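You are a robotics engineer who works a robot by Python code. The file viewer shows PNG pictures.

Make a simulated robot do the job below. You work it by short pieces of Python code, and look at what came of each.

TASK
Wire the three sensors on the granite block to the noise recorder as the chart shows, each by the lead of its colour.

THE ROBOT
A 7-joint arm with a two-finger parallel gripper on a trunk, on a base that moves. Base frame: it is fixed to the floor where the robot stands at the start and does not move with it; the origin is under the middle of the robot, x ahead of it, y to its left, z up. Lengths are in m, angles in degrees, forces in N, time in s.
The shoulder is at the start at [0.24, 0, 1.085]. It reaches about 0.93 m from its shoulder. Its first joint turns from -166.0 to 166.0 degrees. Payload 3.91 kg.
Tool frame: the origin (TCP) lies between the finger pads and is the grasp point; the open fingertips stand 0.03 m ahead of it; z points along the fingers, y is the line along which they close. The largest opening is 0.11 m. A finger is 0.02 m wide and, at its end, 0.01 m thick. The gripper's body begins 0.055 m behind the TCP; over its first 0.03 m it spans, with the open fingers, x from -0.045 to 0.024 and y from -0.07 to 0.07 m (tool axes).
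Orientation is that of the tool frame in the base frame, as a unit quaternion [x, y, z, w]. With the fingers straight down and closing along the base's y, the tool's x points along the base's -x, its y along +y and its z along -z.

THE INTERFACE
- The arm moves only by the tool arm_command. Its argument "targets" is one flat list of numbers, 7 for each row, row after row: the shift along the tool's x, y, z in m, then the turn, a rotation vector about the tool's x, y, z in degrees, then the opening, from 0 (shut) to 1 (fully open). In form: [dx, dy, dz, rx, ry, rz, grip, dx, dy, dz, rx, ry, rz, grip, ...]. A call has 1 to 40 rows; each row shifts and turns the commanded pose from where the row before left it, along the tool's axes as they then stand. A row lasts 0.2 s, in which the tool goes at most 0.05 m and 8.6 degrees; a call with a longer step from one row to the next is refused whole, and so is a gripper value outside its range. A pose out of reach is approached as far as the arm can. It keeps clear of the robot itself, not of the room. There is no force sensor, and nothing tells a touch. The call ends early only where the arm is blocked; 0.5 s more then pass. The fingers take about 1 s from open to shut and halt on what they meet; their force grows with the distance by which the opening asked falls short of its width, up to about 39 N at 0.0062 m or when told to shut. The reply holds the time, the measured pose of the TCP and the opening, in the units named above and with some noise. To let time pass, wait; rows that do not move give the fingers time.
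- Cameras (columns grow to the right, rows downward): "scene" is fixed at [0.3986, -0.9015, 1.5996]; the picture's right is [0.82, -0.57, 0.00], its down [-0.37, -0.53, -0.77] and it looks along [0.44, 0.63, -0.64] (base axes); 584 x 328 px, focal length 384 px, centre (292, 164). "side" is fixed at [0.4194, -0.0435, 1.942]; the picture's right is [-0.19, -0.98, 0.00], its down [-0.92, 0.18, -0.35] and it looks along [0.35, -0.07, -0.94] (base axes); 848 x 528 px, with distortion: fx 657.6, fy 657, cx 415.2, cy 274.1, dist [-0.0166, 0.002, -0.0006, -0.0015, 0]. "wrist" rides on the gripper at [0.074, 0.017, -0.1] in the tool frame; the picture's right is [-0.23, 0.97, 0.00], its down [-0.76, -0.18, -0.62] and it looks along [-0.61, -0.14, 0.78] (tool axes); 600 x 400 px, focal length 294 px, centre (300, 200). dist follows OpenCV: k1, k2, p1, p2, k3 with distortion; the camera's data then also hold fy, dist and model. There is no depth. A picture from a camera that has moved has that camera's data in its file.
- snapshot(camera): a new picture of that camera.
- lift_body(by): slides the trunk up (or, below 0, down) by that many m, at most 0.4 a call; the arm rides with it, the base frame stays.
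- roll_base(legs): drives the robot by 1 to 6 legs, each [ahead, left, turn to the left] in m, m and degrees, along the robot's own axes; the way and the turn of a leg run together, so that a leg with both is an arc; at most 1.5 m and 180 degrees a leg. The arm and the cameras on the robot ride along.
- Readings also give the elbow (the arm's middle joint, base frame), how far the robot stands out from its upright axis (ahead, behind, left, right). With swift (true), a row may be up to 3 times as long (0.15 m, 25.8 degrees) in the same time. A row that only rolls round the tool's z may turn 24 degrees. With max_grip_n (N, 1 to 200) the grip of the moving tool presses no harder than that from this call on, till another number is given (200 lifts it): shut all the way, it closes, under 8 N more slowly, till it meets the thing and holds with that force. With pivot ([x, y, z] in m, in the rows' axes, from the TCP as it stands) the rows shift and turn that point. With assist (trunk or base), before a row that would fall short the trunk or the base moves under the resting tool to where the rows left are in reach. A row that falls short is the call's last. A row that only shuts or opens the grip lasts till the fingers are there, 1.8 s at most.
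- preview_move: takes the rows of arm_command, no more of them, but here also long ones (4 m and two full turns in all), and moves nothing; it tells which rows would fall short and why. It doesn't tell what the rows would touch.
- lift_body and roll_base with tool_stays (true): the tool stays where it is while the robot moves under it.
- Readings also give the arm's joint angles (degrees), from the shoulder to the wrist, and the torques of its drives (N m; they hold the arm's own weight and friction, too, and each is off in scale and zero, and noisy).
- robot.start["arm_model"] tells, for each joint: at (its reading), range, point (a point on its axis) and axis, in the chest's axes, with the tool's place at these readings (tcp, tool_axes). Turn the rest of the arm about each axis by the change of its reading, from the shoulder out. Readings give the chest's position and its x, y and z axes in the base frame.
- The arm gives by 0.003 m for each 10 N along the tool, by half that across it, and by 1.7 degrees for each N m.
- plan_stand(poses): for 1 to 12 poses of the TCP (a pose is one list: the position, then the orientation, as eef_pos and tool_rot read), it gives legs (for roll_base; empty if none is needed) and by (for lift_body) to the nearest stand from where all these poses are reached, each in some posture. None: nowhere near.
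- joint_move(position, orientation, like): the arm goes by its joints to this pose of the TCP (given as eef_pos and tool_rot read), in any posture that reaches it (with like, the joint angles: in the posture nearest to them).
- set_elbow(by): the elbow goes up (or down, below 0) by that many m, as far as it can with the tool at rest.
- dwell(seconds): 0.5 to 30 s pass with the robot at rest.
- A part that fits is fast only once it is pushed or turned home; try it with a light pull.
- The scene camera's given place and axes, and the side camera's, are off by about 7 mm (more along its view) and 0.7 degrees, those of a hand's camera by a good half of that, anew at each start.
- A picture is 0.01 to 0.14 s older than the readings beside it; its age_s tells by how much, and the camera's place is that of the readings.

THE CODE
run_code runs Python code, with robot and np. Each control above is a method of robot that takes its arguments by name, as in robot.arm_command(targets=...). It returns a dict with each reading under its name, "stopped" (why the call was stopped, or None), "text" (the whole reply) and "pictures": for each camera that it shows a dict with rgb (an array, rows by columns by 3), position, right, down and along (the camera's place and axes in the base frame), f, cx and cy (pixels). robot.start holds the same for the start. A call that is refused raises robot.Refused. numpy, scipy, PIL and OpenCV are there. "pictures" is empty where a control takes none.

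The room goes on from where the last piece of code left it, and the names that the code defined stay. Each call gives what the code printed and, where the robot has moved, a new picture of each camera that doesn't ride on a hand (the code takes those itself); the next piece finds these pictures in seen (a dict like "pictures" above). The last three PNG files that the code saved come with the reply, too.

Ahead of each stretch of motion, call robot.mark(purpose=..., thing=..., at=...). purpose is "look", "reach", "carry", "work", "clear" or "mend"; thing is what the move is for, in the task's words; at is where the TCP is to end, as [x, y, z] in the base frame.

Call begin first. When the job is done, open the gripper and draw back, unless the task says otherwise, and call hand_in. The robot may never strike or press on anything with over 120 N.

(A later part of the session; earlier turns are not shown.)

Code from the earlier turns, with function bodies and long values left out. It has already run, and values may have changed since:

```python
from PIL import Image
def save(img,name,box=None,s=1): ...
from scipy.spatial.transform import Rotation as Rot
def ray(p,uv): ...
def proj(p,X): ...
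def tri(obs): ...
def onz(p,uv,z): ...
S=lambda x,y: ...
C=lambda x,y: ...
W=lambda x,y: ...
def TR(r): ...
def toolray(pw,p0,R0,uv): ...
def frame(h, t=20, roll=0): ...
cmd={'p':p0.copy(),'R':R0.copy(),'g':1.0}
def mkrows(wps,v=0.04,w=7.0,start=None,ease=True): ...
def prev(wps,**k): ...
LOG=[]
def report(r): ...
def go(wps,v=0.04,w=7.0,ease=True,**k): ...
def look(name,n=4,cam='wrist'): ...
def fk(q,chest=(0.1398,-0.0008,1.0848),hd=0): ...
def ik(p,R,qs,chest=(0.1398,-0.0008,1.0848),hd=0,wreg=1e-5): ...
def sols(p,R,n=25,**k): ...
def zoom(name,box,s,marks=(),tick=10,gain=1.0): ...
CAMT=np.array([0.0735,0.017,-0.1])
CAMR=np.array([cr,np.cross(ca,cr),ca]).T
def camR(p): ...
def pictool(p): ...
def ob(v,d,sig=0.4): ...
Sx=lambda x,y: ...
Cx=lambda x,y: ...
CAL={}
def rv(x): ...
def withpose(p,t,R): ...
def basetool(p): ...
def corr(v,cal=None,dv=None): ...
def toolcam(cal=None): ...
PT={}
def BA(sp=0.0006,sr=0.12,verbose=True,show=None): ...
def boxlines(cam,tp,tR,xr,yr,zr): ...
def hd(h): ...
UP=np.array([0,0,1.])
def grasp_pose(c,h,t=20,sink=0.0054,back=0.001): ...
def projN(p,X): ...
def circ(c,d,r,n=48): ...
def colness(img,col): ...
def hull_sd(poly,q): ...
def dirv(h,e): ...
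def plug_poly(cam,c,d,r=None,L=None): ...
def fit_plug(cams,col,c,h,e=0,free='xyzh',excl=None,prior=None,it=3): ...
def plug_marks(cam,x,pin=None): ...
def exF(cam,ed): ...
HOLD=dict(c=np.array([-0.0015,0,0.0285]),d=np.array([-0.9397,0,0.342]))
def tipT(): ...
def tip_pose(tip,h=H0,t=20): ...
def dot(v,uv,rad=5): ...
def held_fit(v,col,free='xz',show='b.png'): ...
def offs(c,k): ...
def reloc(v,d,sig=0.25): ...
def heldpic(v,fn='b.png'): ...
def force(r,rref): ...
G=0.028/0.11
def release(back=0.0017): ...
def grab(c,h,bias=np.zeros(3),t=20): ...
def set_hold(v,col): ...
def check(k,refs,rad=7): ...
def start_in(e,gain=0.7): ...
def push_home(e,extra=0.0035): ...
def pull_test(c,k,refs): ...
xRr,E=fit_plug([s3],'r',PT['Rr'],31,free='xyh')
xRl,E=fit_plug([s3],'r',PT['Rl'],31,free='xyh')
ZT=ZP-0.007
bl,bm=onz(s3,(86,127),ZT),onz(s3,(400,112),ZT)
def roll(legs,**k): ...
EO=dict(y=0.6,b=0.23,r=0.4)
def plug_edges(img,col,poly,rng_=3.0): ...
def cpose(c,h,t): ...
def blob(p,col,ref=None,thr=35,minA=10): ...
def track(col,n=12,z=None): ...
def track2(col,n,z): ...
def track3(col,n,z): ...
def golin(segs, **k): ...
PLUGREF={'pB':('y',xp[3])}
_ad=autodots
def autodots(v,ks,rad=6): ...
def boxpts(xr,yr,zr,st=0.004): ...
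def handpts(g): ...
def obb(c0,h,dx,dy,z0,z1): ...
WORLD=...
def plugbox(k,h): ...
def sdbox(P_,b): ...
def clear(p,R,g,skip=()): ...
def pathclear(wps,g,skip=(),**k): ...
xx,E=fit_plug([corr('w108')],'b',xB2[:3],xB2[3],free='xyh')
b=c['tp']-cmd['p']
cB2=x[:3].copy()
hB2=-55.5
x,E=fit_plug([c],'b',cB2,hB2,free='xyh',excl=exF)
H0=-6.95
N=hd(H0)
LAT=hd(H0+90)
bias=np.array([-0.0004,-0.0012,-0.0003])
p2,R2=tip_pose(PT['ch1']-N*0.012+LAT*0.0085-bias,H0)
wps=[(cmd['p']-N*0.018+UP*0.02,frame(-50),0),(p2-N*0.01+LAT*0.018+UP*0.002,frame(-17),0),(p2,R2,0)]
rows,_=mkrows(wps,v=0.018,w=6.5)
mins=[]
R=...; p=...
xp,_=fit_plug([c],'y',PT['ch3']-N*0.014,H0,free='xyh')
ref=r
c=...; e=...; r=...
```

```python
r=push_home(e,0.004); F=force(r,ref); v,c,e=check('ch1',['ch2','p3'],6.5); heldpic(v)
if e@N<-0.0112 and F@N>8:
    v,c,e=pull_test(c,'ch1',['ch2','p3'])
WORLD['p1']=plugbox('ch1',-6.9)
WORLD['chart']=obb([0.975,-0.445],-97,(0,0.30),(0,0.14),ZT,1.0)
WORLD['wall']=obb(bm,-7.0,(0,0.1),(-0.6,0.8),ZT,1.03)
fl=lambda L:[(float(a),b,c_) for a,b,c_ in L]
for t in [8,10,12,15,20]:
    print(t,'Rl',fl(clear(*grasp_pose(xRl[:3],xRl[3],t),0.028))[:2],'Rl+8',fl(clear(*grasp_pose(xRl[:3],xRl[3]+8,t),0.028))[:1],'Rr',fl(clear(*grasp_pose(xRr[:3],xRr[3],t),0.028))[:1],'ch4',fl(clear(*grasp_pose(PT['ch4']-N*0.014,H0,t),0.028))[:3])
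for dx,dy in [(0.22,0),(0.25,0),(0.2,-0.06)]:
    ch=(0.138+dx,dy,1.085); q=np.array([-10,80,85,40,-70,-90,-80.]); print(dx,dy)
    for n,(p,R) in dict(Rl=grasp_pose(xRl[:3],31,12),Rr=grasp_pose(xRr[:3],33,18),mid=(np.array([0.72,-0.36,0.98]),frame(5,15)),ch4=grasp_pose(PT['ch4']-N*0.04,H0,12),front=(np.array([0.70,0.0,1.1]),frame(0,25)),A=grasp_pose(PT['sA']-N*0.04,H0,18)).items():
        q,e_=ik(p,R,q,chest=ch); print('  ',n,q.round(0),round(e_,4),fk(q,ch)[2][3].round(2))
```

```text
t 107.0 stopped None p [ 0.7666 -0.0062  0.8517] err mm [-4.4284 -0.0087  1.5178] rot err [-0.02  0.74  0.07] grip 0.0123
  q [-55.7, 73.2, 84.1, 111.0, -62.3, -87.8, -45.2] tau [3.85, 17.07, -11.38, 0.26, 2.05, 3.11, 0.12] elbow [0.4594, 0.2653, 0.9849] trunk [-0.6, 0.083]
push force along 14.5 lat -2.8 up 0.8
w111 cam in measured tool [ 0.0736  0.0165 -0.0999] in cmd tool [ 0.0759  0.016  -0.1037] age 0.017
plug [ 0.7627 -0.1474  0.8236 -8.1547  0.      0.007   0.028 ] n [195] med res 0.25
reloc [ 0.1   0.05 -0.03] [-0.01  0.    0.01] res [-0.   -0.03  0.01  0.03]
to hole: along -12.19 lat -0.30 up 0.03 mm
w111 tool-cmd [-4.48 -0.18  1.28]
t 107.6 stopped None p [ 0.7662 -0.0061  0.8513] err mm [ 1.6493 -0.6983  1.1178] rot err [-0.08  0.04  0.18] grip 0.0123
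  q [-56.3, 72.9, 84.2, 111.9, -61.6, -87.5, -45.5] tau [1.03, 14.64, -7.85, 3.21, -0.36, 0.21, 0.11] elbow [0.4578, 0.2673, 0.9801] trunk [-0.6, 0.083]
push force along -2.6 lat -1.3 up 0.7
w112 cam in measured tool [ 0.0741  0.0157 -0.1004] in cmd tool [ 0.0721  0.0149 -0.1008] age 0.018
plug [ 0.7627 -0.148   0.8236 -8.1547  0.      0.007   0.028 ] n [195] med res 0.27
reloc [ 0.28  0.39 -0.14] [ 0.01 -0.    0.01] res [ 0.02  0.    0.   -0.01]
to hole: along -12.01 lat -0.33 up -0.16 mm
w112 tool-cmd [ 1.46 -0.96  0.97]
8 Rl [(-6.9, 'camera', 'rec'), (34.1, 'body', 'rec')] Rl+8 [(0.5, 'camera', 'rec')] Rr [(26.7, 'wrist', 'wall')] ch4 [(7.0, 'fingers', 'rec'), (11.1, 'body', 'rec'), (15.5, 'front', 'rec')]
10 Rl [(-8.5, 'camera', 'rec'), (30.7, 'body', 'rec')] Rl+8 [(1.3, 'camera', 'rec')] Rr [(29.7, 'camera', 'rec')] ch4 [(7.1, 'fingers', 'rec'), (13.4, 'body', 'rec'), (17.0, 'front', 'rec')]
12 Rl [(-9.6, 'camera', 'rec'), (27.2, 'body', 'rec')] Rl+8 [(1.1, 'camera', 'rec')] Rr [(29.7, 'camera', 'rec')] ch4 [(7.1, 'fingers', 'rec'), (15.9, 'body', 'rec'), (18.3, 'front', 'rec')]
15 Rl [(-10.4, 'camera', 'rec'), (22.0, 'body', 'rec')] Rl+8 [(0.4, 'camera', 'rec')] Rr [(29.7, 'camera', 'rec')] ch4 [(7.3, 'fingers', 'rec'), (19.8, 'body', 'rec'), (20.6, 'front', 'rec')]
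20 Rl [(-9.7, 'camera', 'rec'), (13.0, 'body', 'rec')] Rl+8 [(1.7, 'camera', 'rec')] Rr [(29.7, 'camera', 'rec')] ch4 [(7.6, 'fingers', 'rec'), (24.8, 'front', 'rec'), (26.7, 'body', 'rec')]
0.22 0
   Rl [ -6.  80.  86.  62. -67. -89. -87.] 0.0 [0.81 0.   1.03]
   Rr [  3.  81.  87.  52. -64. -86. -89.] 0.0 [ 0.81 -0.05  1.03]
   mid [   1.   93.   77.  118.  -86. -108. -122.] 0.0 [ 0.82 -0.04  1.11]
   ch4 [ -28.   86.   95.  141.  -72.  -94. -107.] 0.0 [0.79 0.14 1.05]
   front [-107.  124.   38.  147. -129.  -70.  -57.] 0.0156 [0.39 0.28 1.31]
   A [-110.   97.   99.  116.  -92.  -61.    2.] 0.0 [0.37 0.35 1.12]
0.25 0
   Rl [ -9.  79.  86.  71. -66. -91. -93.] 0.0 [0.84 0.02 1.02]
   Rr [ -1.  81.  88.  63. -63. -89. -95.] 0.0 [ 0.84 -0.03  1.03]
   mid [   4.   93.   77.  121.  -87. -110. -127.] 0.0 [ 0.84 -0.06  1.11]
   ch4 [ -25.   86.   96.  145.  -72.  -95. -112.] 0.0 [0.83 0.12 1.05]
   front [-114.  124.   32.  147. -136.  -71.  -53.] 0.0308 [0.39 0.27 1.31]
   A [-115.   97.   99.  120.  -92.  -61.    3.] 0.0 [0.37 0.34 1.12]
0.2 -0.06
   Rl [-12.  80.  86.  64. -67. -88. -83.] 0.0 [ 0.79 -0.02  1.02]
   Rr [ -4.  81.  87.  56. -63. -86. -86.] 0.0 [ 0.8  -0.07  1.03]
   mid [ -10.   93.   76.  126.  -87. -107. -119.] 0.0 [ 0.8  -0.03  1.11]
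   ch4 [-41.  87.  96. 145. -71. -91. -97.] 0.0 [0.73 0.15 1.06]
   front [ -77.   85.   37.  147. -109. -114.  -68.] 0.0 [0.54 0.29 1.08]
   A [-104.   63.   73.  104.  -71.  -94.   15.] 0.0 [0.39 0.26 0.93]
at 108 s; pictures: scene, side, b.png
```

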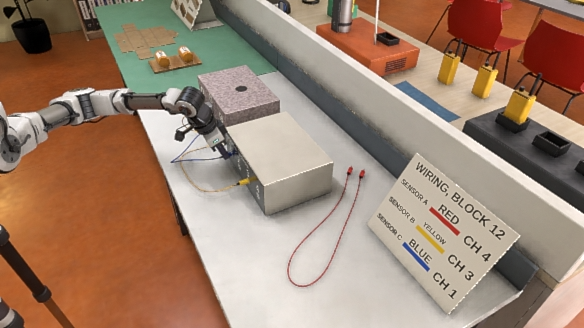

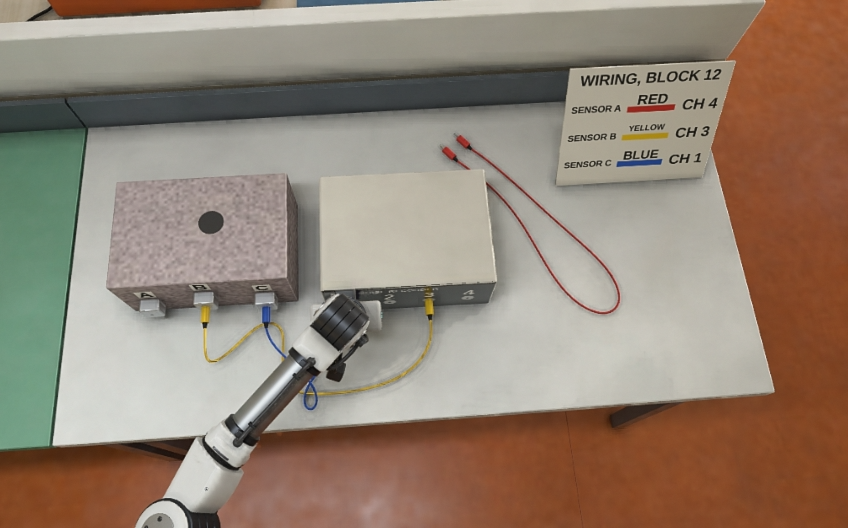

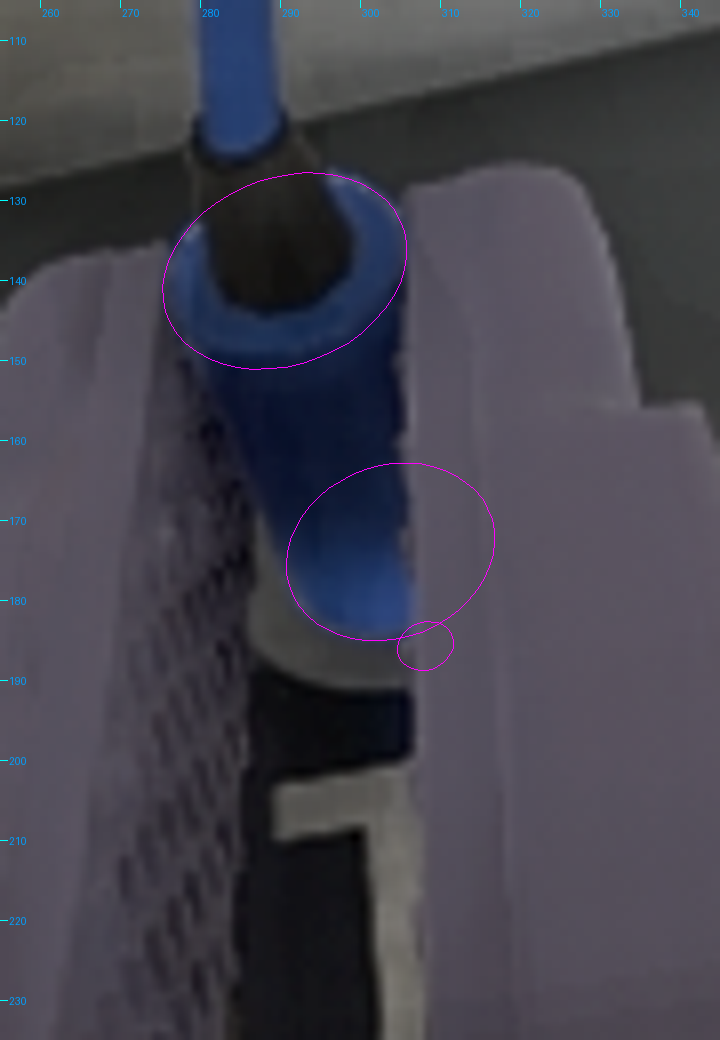

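```python
look('side8',4,'side'); look('scene8',4,'scene'); s8=corr('side8'); sc8=corr('scene8'); c=corr(v)
def wire(cam,tp,tR,ctr,Rb,hs):
    L=[]
    for ax in range(3):
        o=[i for i in range(3) if i!=ax]
        for a in(-1,1):
            for b_ in(-1,1):
                seg=[]
                for s_ in(-1,1):
                    w=np.zeros(3);w[ax]=s_;w[o[0]]=a;w[o[1]]=b_; seg.append(proj(cam,tp+tR@(ctr+Rb@(w*hs))))
                L.append(seg)
    return L
X,e_=tri([(s8,(335,376)),(sc8,(181,134))]); print(c['tR'].T@(X-c['tp']),e_)
ctr=CAMT-CAMR[:,2]*0.016; hs=np.array([0.014,0.014,0.014]); print(ctr)
im=Image.new('RGB',(1500,760)); im.paste(zoom('side8',(310,345,370,405),12,wire(s8,c['tp'],c['tR'],ctr,CAMR,hs),gain=1.6),(0,0)); im.paste(zoom('scene8',(160,112,205,157),16,wire(sc8,c['tp'],c['tR'],ctr,CAMR,hs),gain=1.6),(750,0)); im.save('a.png')
c0=corr('w0'); im=Image.new('RGB',(1500,760)); im.paste(zoom('side0',(505,468,565,528),12,wire(corr('side0'),c0['tp'],c0['tR'],ctr,CAMR,hs),gain=1.6),(0,0)); im.paste(zoom('scene0',(25,60,80,115),13,wire(corr('scene0'),c0['tp'],c0['tR'],ctr,CAMR,hs),gain=1.6),(750,0)); im.save('b.png')
def P7(p,R): return [float(a) for a in list(p)+list(Rot.from_matrix(R).as_quat())]
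print(robot.plan_stand(poses=[P7(*grasp_pose(xRl[:3],46)),P7(*grasp_pose(xRr[:3],33)),P7(*grasp_pose(PT['ch4']-N*0.045,H0))])['text'])
```

```text
[ 0.0807  0.0198 -0.1188] [0.0074, 0.0074]
[ 0.0832  0.0193 -0.1125]
legs: [[0.375, 0.075, 0.0]]
by: 0.0
at 108 s; pictures: scene, side, a.png, b.png
```

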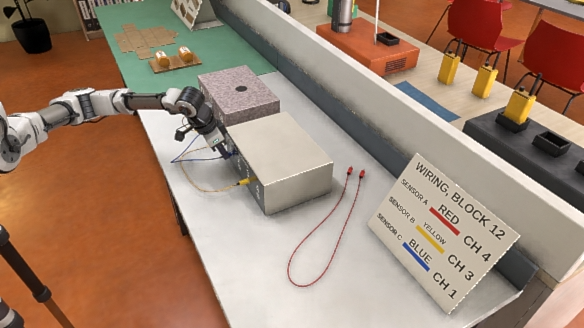

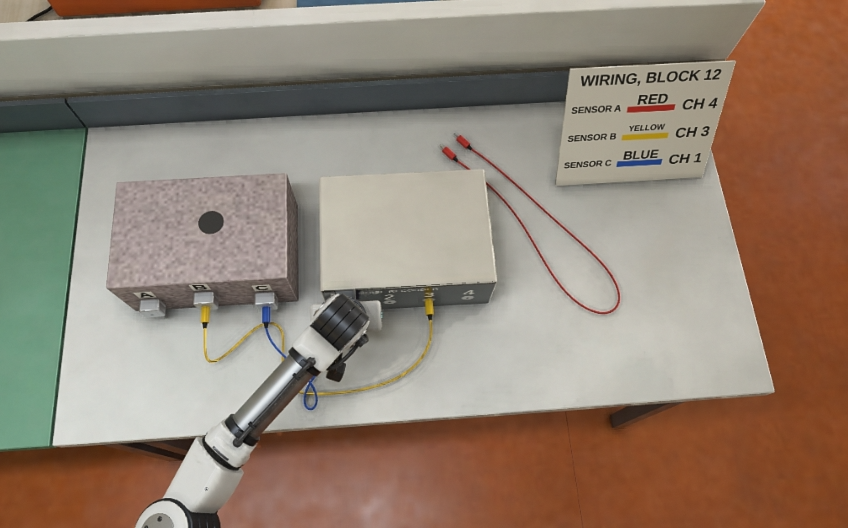

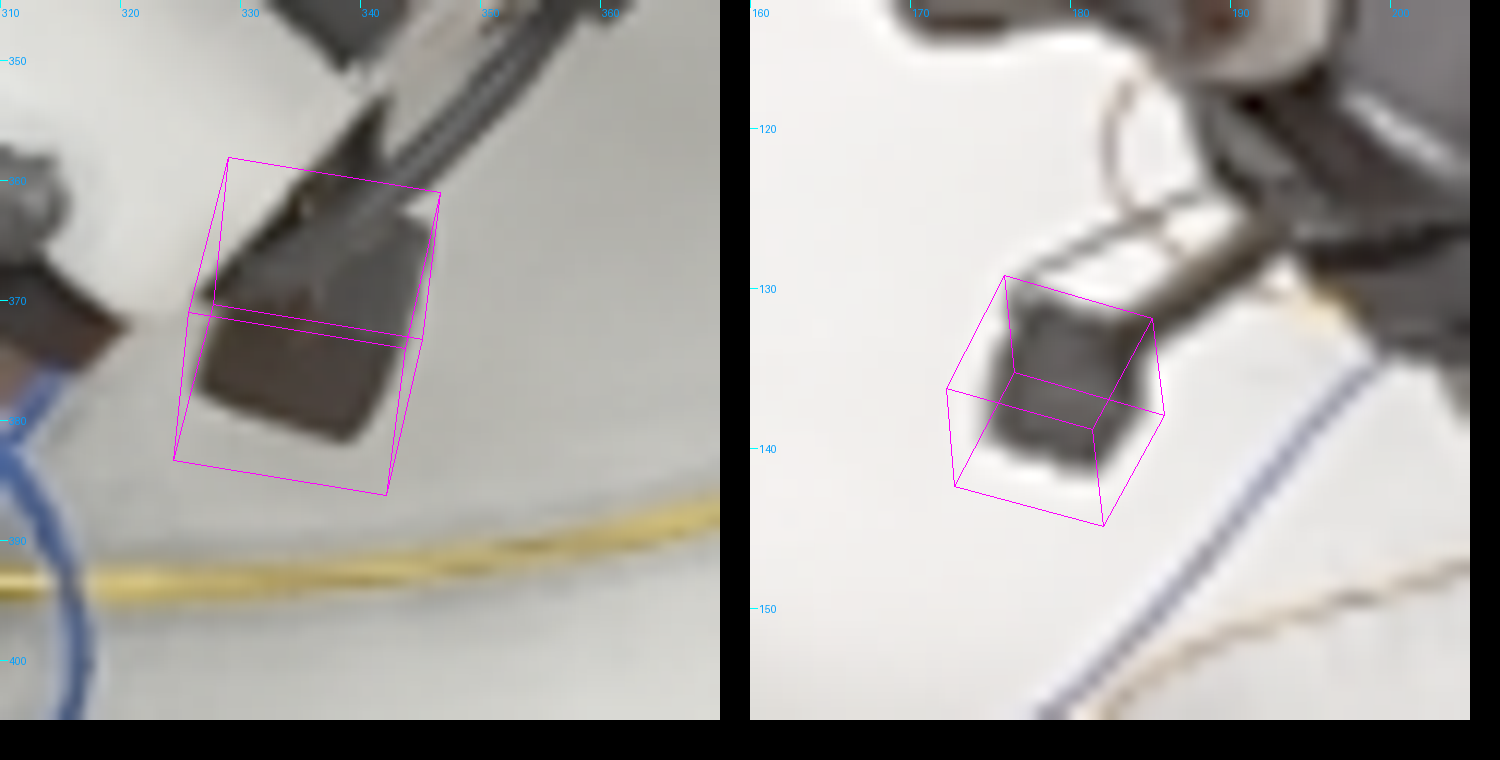

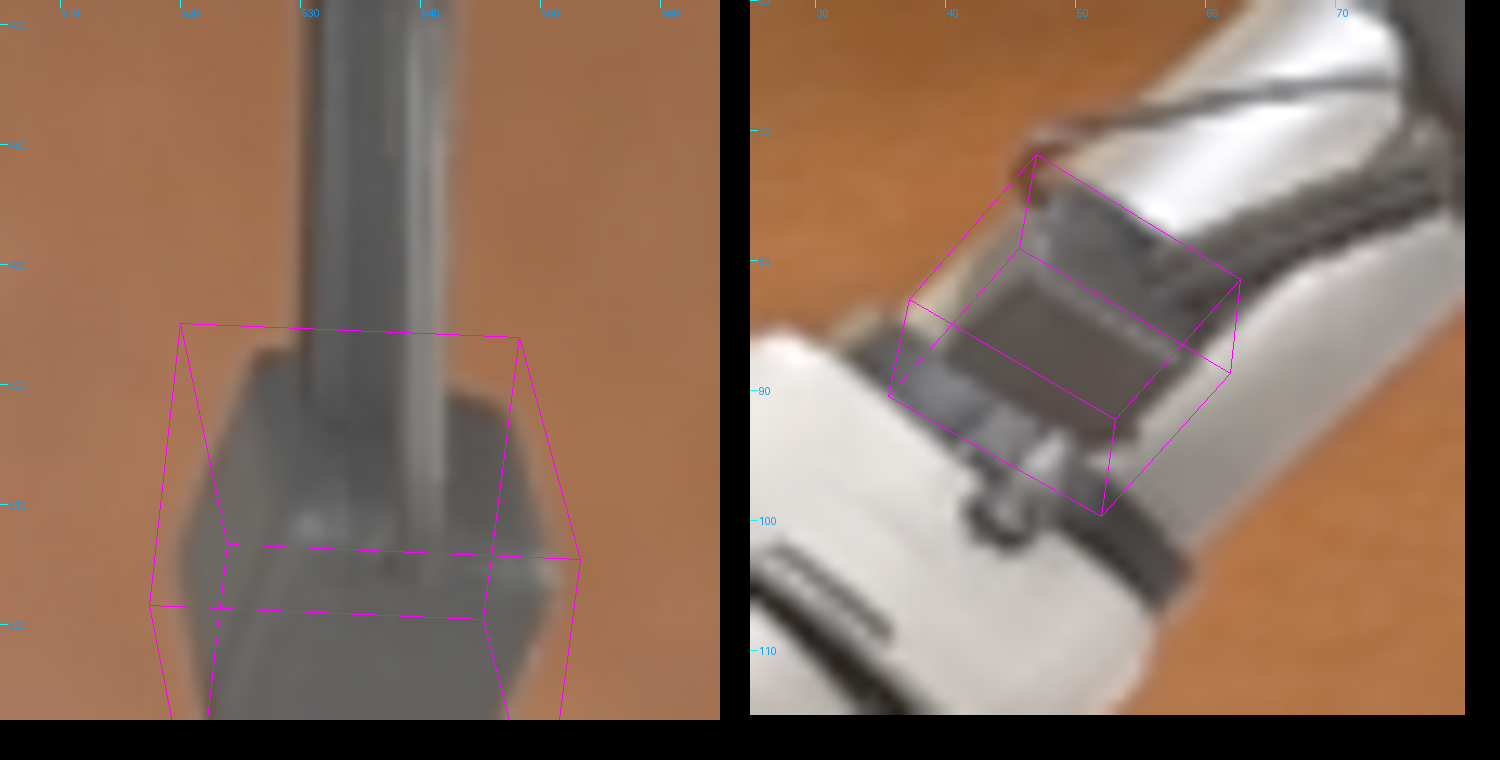

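```python
_hp=handpts
def handpts(g):
    H=_hp(g); H['camera']=np.vstack([boxpts((-.014,.014),(-.014,.014),(-.014,.014),0.003)@CAMR.T+ctr]+[np.linspace(ctr+o,np.array([0.03,0.007,-0.13])+o,15) for o in np.array([[0,.007,.007],[0,-.007,.007]])]); return H
xRl,_=fit_plug([s8],'r',xRl[:3],xRl[3],free='xyh'); xRr,_=fit_plug([s8],'r',xRr[:3],xRr[3],free='xyh')
print(PT['rec_tbr'], WORLD['rec'][0]+WORLD['rec'][1]*0.217)
for dh in [0,8,12,15]:
    print(dh,fl(clear(*grasp_pose(xRl[:3],xRl[3]+dh,20),0.03)))
for dx in [0.19,0.21]:
    ch=(0.138+dx,0,1.085); q=np.array([-10,80,85,40,-70,-90,-80.]); print(dx)
    for n,(p,R) in dict(hover=(np.array([1.05,-0.28,1.0]),frame(44,20)),Rl=grasp_pose(xRl[:3],44,20),Rr=grasp_pose(xRr[:3],33,20),up=(np.array([1.0,-0.34,1.0]),frame(25,20)),mid=(np.array([0.72,-0.36,0.96]),frame(5,20)),ch4=grasp_pose(PT['ch4']-N*0.045,H0,20)).items():
        q,e_=ik(p,R,q,chest=ch); print('  ',n,q.round(0),round(e_,4),fk(q,ch)[2][3].round(2))
```

```text
plug [ 1.0866 -0.2533  0.7867 31.1464  0.      0.007   0.028 ] n [53] med res 0.25
plug [ 1.1086 -0.2867  0.7869 33.1244  0.      0.007   0.028 ] n [52] med res 0.26
[ 0.9783 -0.2889  0.8972] [ 0.9799 -0.2878]
0 [(-2.7, 'camera', 'rec'), (12.8, 'body', 'rec'), (15.5, 'flange', 'rec')]
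8 [(12.2, 'camera', 'rec'), (13.4, 'body', 'rec'), (19.3, 'flange', 'rec')]
12 [(14.3, 'body', 'rec'), (20.0, 'camera', 'rec'), (21.9, 'flange', 'rec')]
15 [(15.2, 'body', 'rec'), (24.0, 'flange', 'rec'), (25.8, 'camera', 'rec')]
0.19
   hover [   2.   96.   81.   56.  -70. -104.  -98.] 0.0 [ 0.78 -0.05  1.13]
   Rl [  2.  82.  88.  51. -63. -89. -98.] 0.0 [ 0.78 -0.05  1.04]
   Rr [  8.  82.  88.  40. -64. -83. -84.] 0.0 [ 0.78 -0.09  1.04]
   up [   3.   94.   78.   68.  -69. -103.  -91.] 0.0 [ 0.78 -0.05  1.12]
   mid [   1.   88.   78.  118.  -76. -111. -119.] 0.0 [ 0.79 -0.04  1.08]
   ch4 [ -28.   84.   97.  143.  -62.  -97. -106.] 0.0 [0.76 0.14 1.04]
0.21
   hover [  -0.   95.   79.   63.  -69. -107. -102.] 0.0 [ 0.81 -0.03  1.12]
   Rl [  -1.   81.   87.   59.  -61.  -91. -101.] 0.0 [ 0.8  -0.03  1.03]
   Rr [  4.  81.  87.  50. -62. -86. -88.] 0.0 [ 0.8  -0.06  1.03]
   up [   1.   93.   77.   73.  -68. -106.  -94.] 0.0 [ 0.81 -0.04  1.11]
   mid [   2.   87.   78.  120.  -76. -113. -122.] 0.0 [ 0.81 -0.05  1.08]
   ch4 [ -27.   83.   97.  145.  -62.  -99. -110.] 0.0 [0.78 0.13 1.04]
at 108 s; pictures: none, as the robot has not moved
```

```python
robot.mark(purpose='clear',thing='blue plug in channel 1',at=[float(a) for a in cmd['p']-N*0.01+UP*0.035])
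r=release(0.0013)
hR1=xRl[3]+10
pgR,RgR=grasp_pose(xRl[:3],hR1)
wps=[(cmd['p']-N*0.012+UP*0.035,cmd['R'],G),(np.array([0.745,-0.07,0.965]),frame(2),G),(np.array([0.875,-0.275,0.965]),RgR,G)]
rows,_=mkrows(wps,v=0.036,w=7); p=cmd['p'].copy(); R=cmd['R'].copy(); mins=[]
for r_ in rows:
    p=p+R@r_[:3]; R=R@rv(np.radians(r_[3:6])); mins.append(float(clear(p,R,0.028)[0][0]))
print(mins); pv=prev(wps,v=0.036,w=7); assert min(mins)>5 and 'every row' in pv['text']
robot.mark(purpose='reach',thing='red lead, first plug',at=[float(a) for a in pgR])
r=go(wps,v=0.036,w=7); assert r['stopped'] is None
r=roll([[0.185,0,0]])
look('r1',6); c=corr('r1'); zoom('r1',(0,0,600,400),2.5,plug_marks(c,xRl)+plug_marks(c,xRr)+[proj(c,PT['rec_tbr'])]).save('a.png')
```

```text
t 108.4 stopped None p [ 0.7646 -0.0065  0.8507] err mm [-1.2412 -0.941   0.5178] rot err [-0.19 -0.18  0.05] grip 0.0282
  q [-56.3, 72.8, 84.3, 112.0, -61.5, -87.4, -45.5] tau [0.79, 14.98, -8.67, 1.76, 0.15, 0.45, 0.1] elbow [0.4563, 0.2678, 0.9813] trunk [-0.6, 0.083]
[9.1, 19.8, 20.4, 29.4, 37.3, 34.8, 34.7, 34.7, 34.7, 34.7, 34.7, 34.7]
12 every row is in reach
t 111.3 stopped None p [ 0.8751 -0.2745  0.9664] err mm [0.1 0.5 1.4] rot err [-0.22  0.09  0.34] grip 0.0282
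  q [1.7, 89.3, 77.6, 55.0, -62.2, -101.6, -93.7] tau [0.77, 22.76, -6.92, 1.48, 0.37, 0.21, 0.03] elbow [0.5953, -0.0454, 1.1031] trunk [-0.6, 0.083]
t 113.1 stopped None p [ 1.0593 -0.2757  0.9665] err mm [-6.4 -2.7  1.5] rot err [-0.16 -0.01  0.23] grip 0.0282
  q [1.6, 89.3, 77.6, 55.0, -62.1, -101.4, -93.6] tau [0.76, 23.06, -6.72, 1.0, 0.3, 0.16, 0.08] elbow [0.7808, -0.0429, 1.1025] trunk [-0.615, 0.068]
base [0.1818, -0.0023, -0.2] [0.3206, 0.0, 1.0993]
r1 cam in measured tool [ 0.0743  0.0157 -0.1   ] in cmd tool [ 0.0799  0.0176 -0.1038] age 0.031
at 113 s; pictures: scene, side, a.png
```

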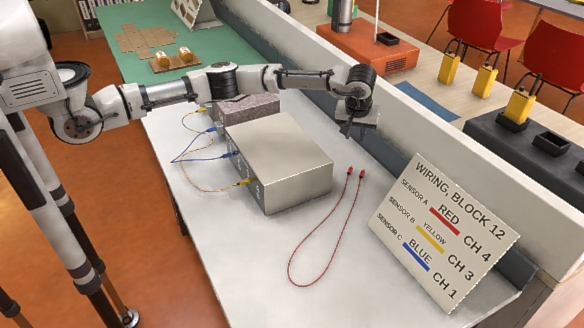

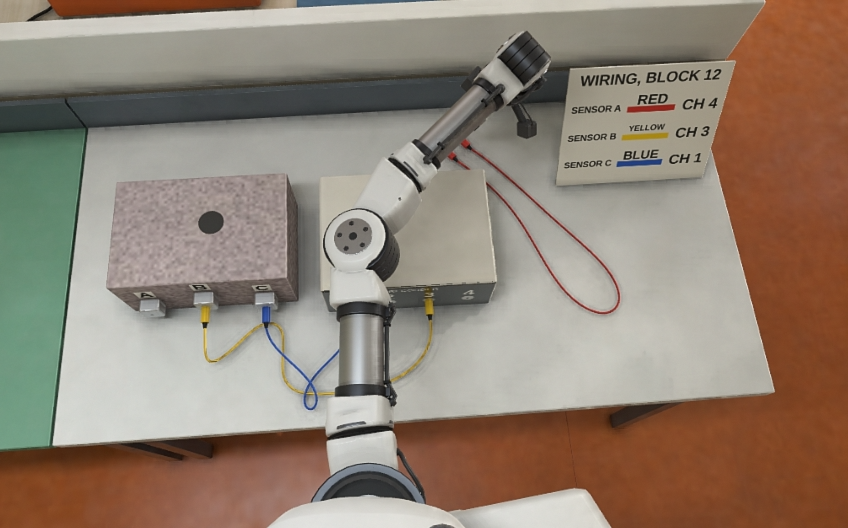

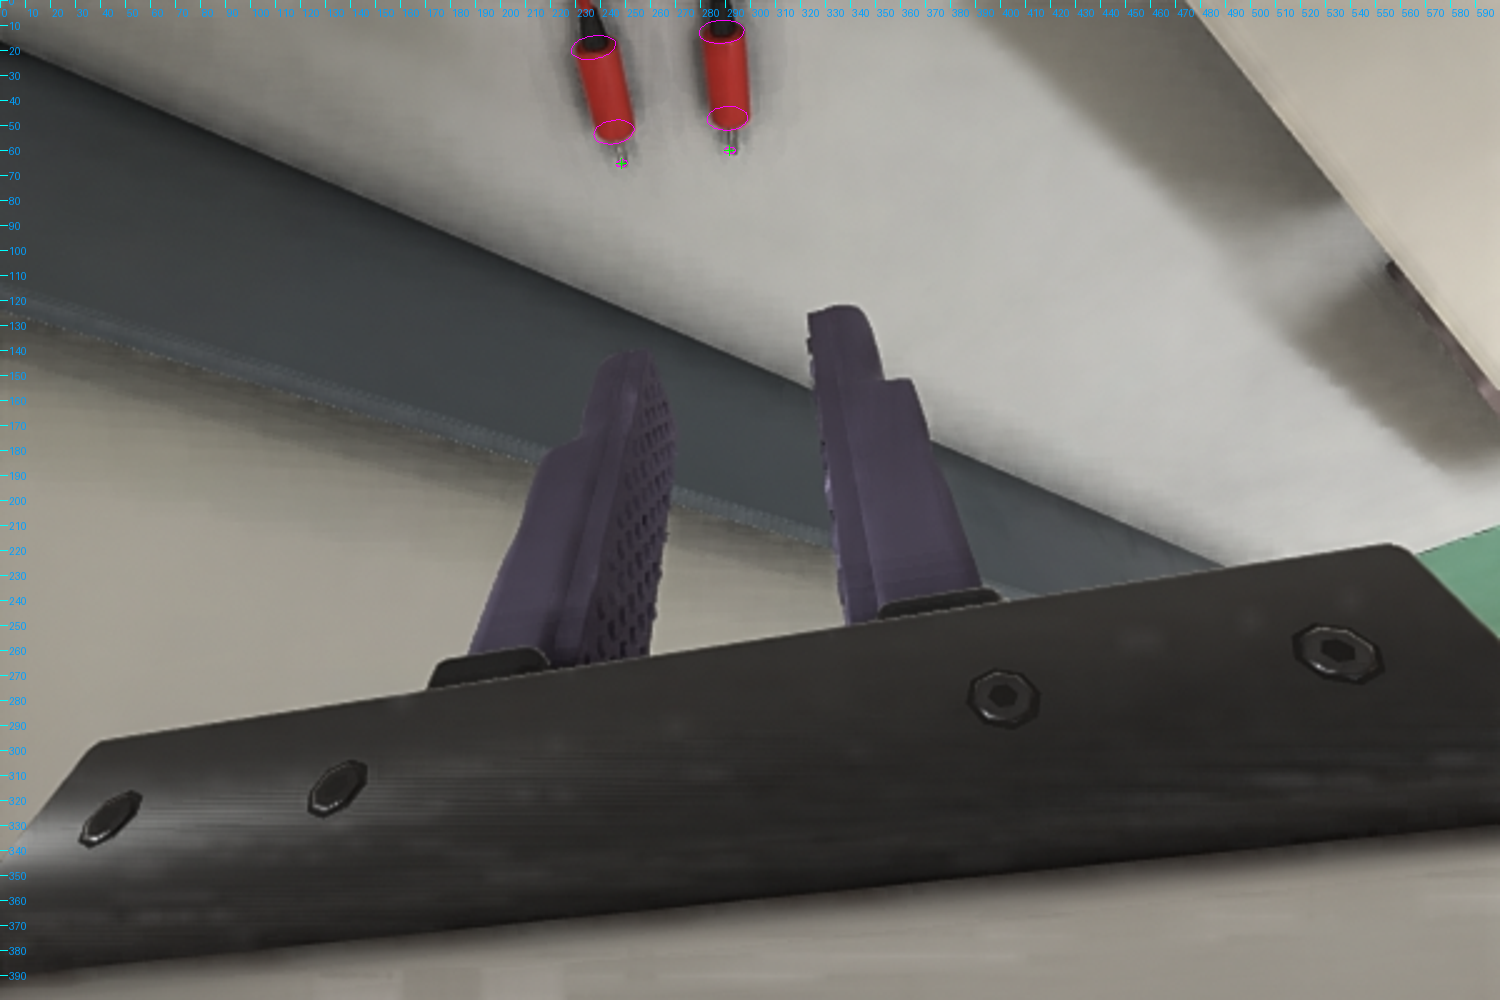

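```python
cmd['p']=c['tp']-[0,0,0.0008]; cmd['R']=rv(0.6*Rot.from_matrix(c['tR']@cmd['R'].T).as_rotvec())@cmd['R']
x,_=fit_plug([c],'r',xRl[:3],xRl[3],free='xyh'); xRr1,_=fit_plug([c],'r',xRr[:3],xRr[3],free='xyh')
hR1=x[3]+10; pgR,RgR=grasp_pose(x[:3],hR1)
def minclear(wps,g,**k):
    rows,_=mkrows(wps,**k); p=cmd['p'].copy(); R=cmd['R'].copy(); mins=[]
    for r_ in rows:
        p=p+R@r_[:3]; R=R@rv(np.radians(r_[3:6])); mins.append(float(clear(p,R,g)[0][0]))
    print(mins); return min(mins)
wps=[(pgR+UP*0.035,RgR,G)]
assert minclear(wps,0.028,v=0.026)>10
r=go(wps,v=0.026)
look('r2',6); c=corr('r2'); x1,E=fit_plug([c],'r',x[:3],x[3],free='xyhrL'); x,E=fit_plug([c],'r',x[:3],x[3],free='xyh'); print((c['tp']-cmd['p'])*1e3)
zoom('r2',(150,0,500,260),4,plug_marks(c,x)+plug_marks(c,xRr1),gain=1.2).save('a.png')
```

```text
plug [ 1.0862 -0.2526  0.7867 32.8948  0.      0.007   0.028 ] n [124] med res 0.12
plug [ 1.1077 -0.2863  0.7869 32.8781  0.      0.007   0.028 ] n [124] med res 0.13
[65.4, 58.1, 54.4, 34.6, 22.7, 21.6]
t 114.6 stopped None p [ 1.078  -0.2614  0.8483] err mm [ 0.271  -0.936  -0.2678] rot err [-0.16  0.26 -0.02] grip 0.0282
  q [2.1, 79.7, 79.5, 50.0, -55.7, -92.5, -93.3] tau [0.33, 23.75, -6.04, 2.23, 0.38, 0.12, 0.01] elbow [0.7753, -0.047, 1.0427] trunk [-0.607, 0.076]
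r2 cam in measured tool [ 0.0741  0.017  -0.1002] in cmd tool [ 0.074   0.0161 -0.1005] age 0.03
plug [ 1.0855 -0.2535  0.7867 32.5405  0.      0.0069  0.0271] n [161] med res 0.17
plug [ 1.0851 -0.2538  0.7867 32.567   0.      0.007   0.028 ] n [161] med res 0.2
[ 0.0569 -1.2775 -0.3598]
at 115 s; pictures: scene, side, a.png
```

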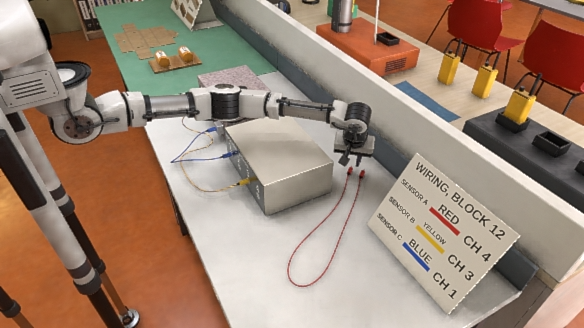

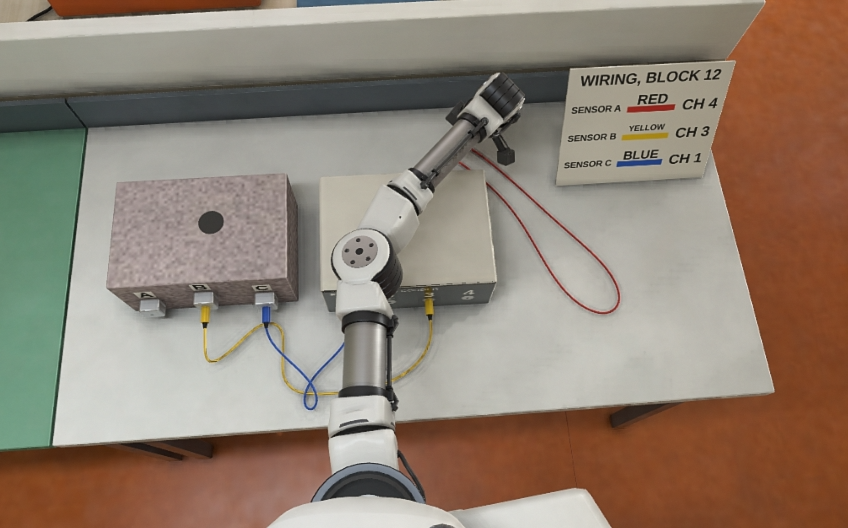

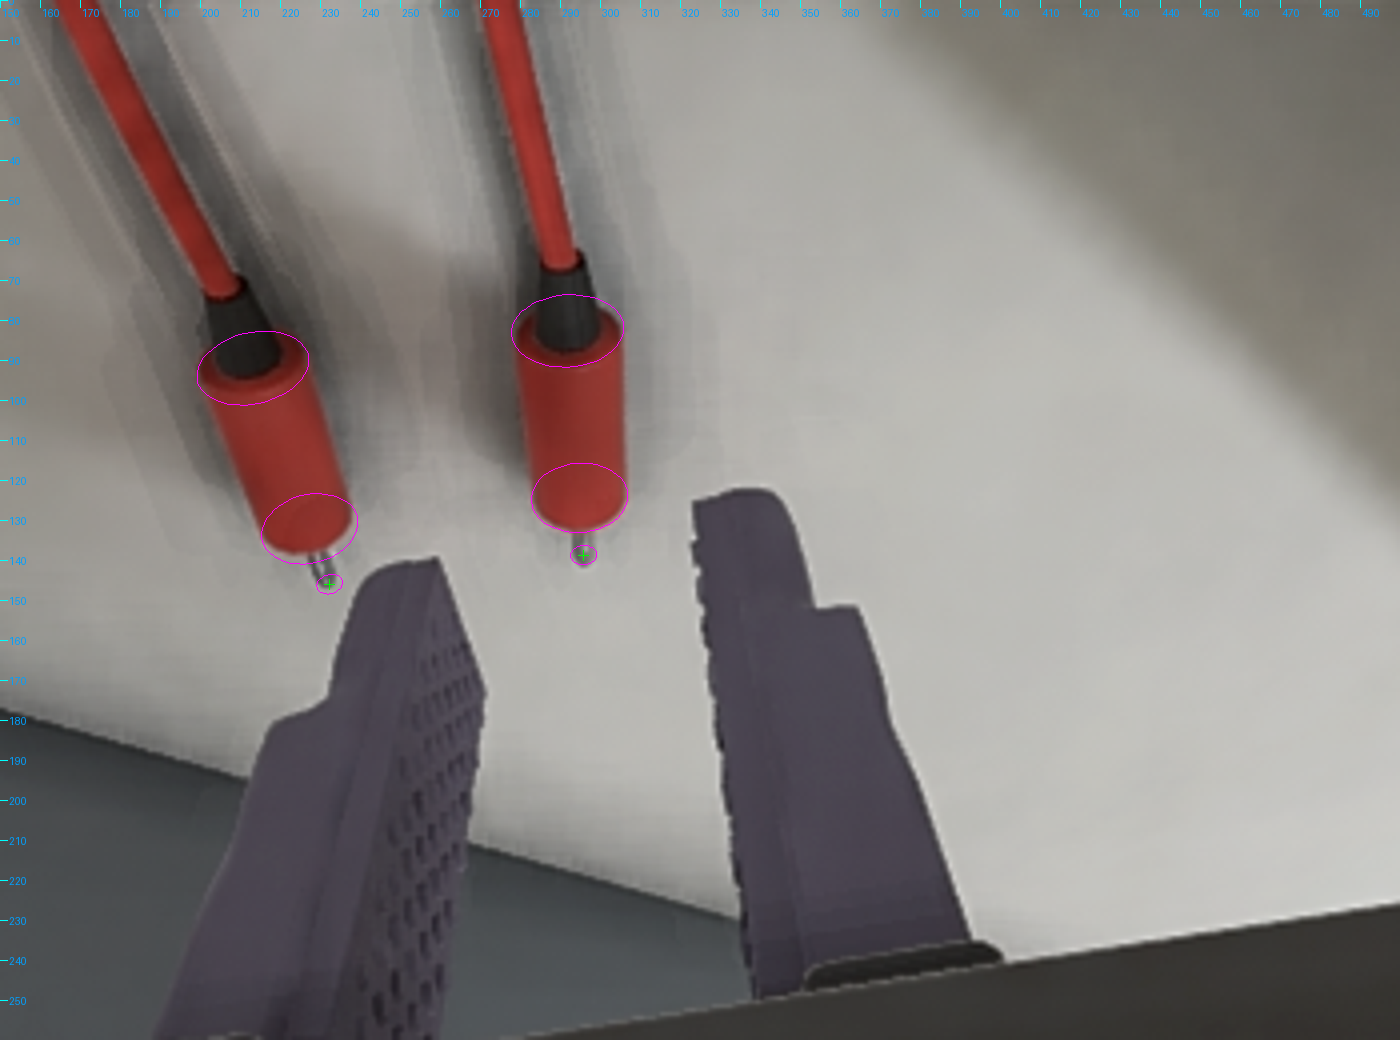

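```python
EO['r']=0.55
x,E=fit_plug([c],'r',x[:3],x[3],free='xyh'); b=c['tp']-cmd['p']
cR1=x[:3].copy(); hR1=x[3]+9
print(fl(clear(*grasp_pose(cR1,hR1),0.028)))
r=grab(cR1,hR1,b*[0.7,0.7,0]+[0,0,0.0003])
look('r3',6); c=corr('r3')
x,E=fit_plug([c],'r',cR1,hR1,free='xyh',excl=exF); print('in tool',c['tR'].T@(x[:3]-c['tp']),c['tR'].T@dirv(x[3],x[4]))
HOLD['c']=c['tR'].T@(x[:3]-c['tp']); set_hold('r3','r'); heldpic('r3')
```

```text
plug [ 1.0852 -0.2537  0.7867 32.5752  0.      0.007   0.028 ] n [163] med res 0.17
[(12.6, 'body', 'rec'), (16.8, 'camera', 'rec'), (19.5, 'flange', 'rec')]
t 116.5 stopped None p [ 1.0773 -0.2597  0.813 ] err mm [0.7464 0.7674 0.0322] rot err [-0.27 -0.03 -0.26] grip 0.0127
  q [2.0, 77.4, 80.0, 49.9, -54.2, -90.1, -92.4] tau [0.89, 23.29, -6.24, 1.88, 0.32, 0.12, 0.04] elbow [0.771, -0.0464, 1.0214] trunk [-0.607, 0.076]
r3 cam in measured tool [ 0.0744  0.0159 -0.1001] in cmd tool [ 0.0731  0.0167 -0.0999] age 0.033
plug [ 1.0862 -0.2524  0.7867 41.0779  0.      0.007   0.028 ] n [85] med res 0.15
in tool [-0.0026  0.0001  0.0285] [-0.9411 -0.0049  0.338 ]
plug [ 0.0121  0.0001 -0.0259 -0.6203 -0.846   0.007   0.028 ] n [84] med res 0.1
held c [-0.0025  0.0001  0.0284] h,e [-0.6203 -0.846 ] tip [-0.0268 -0.0002  0.0377] prev tip [-0.0269  0.0002  0.0377]
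at 117 s; pictures: scene, side, b.png
```

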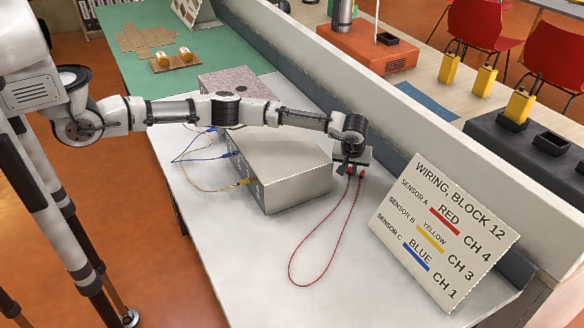

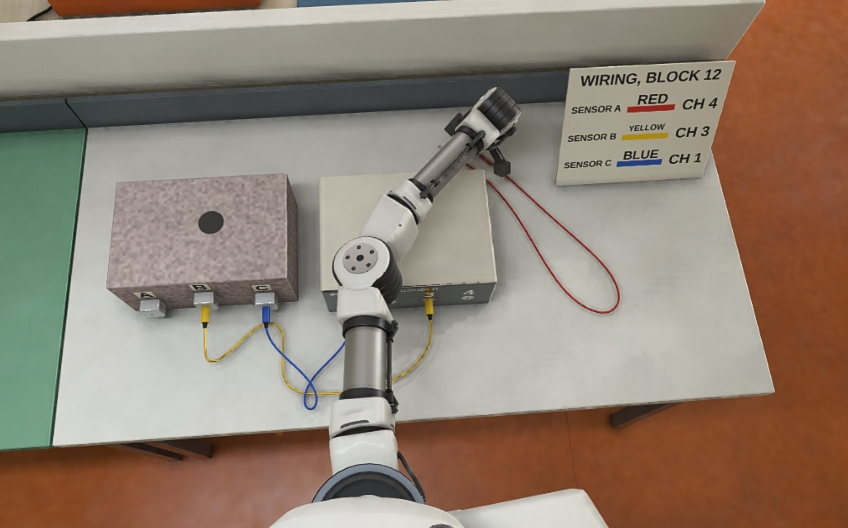

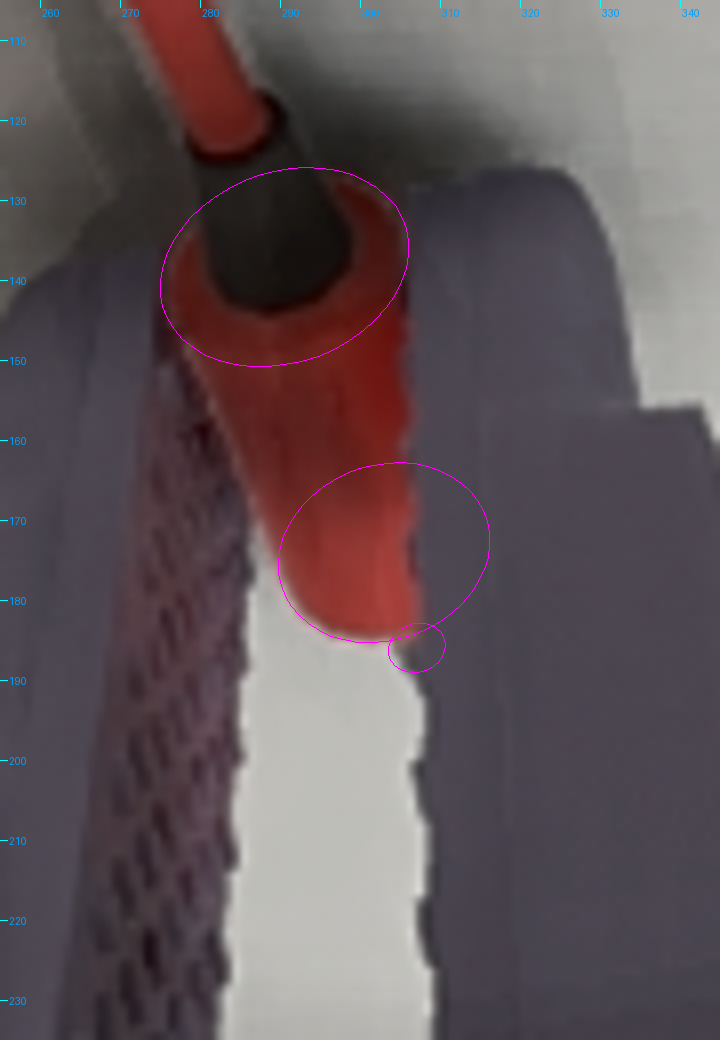

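```python
H0=-6.95; N=hd(H0); LAT=hd(H0+90)
p2,R2=tip_pose(PT['ch4']-N*0.012+LAT*0.0075,H0); print(p2)
wps=[(cmd['p']+[0.002,-0.006,0.07],cmd['R'],0),(*cpose([1.04,-0.325,0.93],32,20),0),(*cpose([0.88,-0.35,0.92],18,20),0),(*cpose([0.745,-0.335,0.885],6,20),0),(*cpose([0.715,-0.26,0.84],-3,20),0),(p2,R2,0)]
minclear(wps,0.014,v=0.03); prev(wps+[(p2+N*0.03,R2,0)],v=0.03)
q=np.array(LOG[-1]['joint angles']); ch=LOG[-1]['chest position']
for w_ in wps:
    q,e_=ik(w_[0],w_[1],q,chest=ch); print(q.round(0),round(e_,4),fk(q,ch)[2][3])
```

```text
[ 0.7191 -0.2051  0.8499]
[17.1, 23.7, 35.1, 51.1, 52.5, 52.0, 45.5, 37.9, 40.1, 44.8, 50.4, 55.0, 56.5, 55.8, 55.2, 55.5, 49.5, 40.6, 31.8, 34.9, 36.5, 34.6, 32.1]
24 every row is in reach
[  3.  83.  78.  50. -57. -95. -91.] 0.0 [ 0.7754 -0.0533  1.0541]
[   6.   88.   75.   57.  -60. -102.  -90.] 0.0 [ 0.7741 -0.0715  1.0857]
[  -1.   82.   76.   95.  -63. -110. -104.] 0.0 [ 0.7783 -0.0252  1.052 ]
[  -4.   77.   80.  120.  -64. -114. -114.] 0.0 [ 0.7732 -0.0106  1.0157]
[ -19.   74.   90.  136.  -60. -109. -108.] 0.0 [0.7592 0.0766 0.9929]
[ -32.   75.   95.  141.  -57. -102.  -98.] 0.0 [0.7337 0.1518 0.9954]
at 117 s; pictures: scene, side
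```

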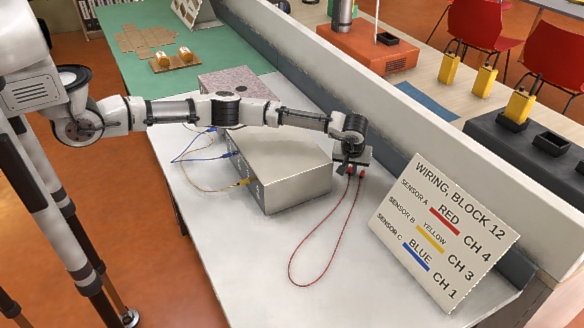

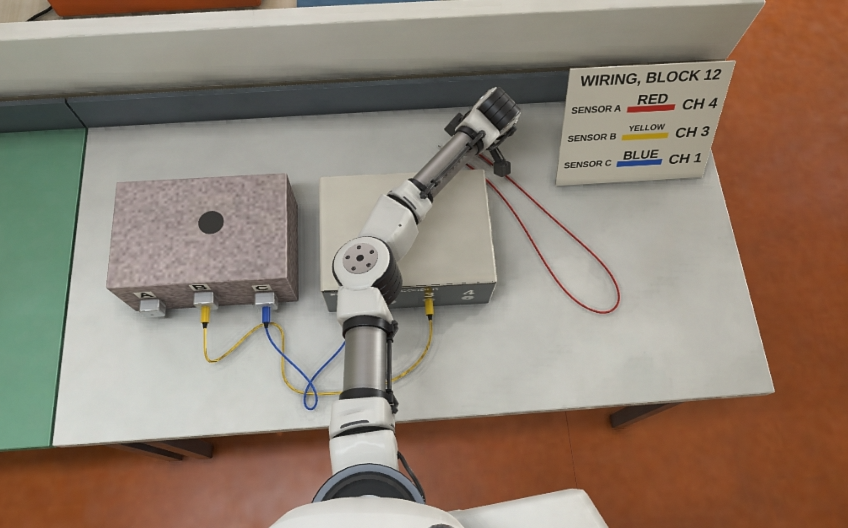

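```python
robot.mark(purpose='carry',thing='red lead, first plug to channel 4',at=[float(a) for a in tip_pose(PT['ch4']+N*0.012,H0)[0]])
r=go(wps,v=0.03)
look('r4',6); c=corr('r4'); zoom('r4',(0,0,600,400),2.5,[proj(c,PT[k]) for k in ['ch4','ch2']]).save('a.png'); heldpic('r4')
```

```text
t 121.6 stopped None p [ 0.7171 -0.2043  0.85  ] err mm [-1.9676  0.787   0.1229] rot err [-0.4   0.06  0.01] grip 0.0127
  q [-29.9, 93.8, 98.7, 141.8, -66.1, -86.9, -107.0] tau [0.76, 12.02, -6.81, 0.6, 0.42, 0.13, 0.08] elbow [0.7497, 0.1461, 1.1007] trunk [-0.6, 0.082]
r4 cam in measured tool [ 0.0717  0.0161 -0.0987] in cmd tool [ 0.0736  0.0171 -0.0994] age 0.025
at 122 s; pictures: scene, side, a.png, b.png
```

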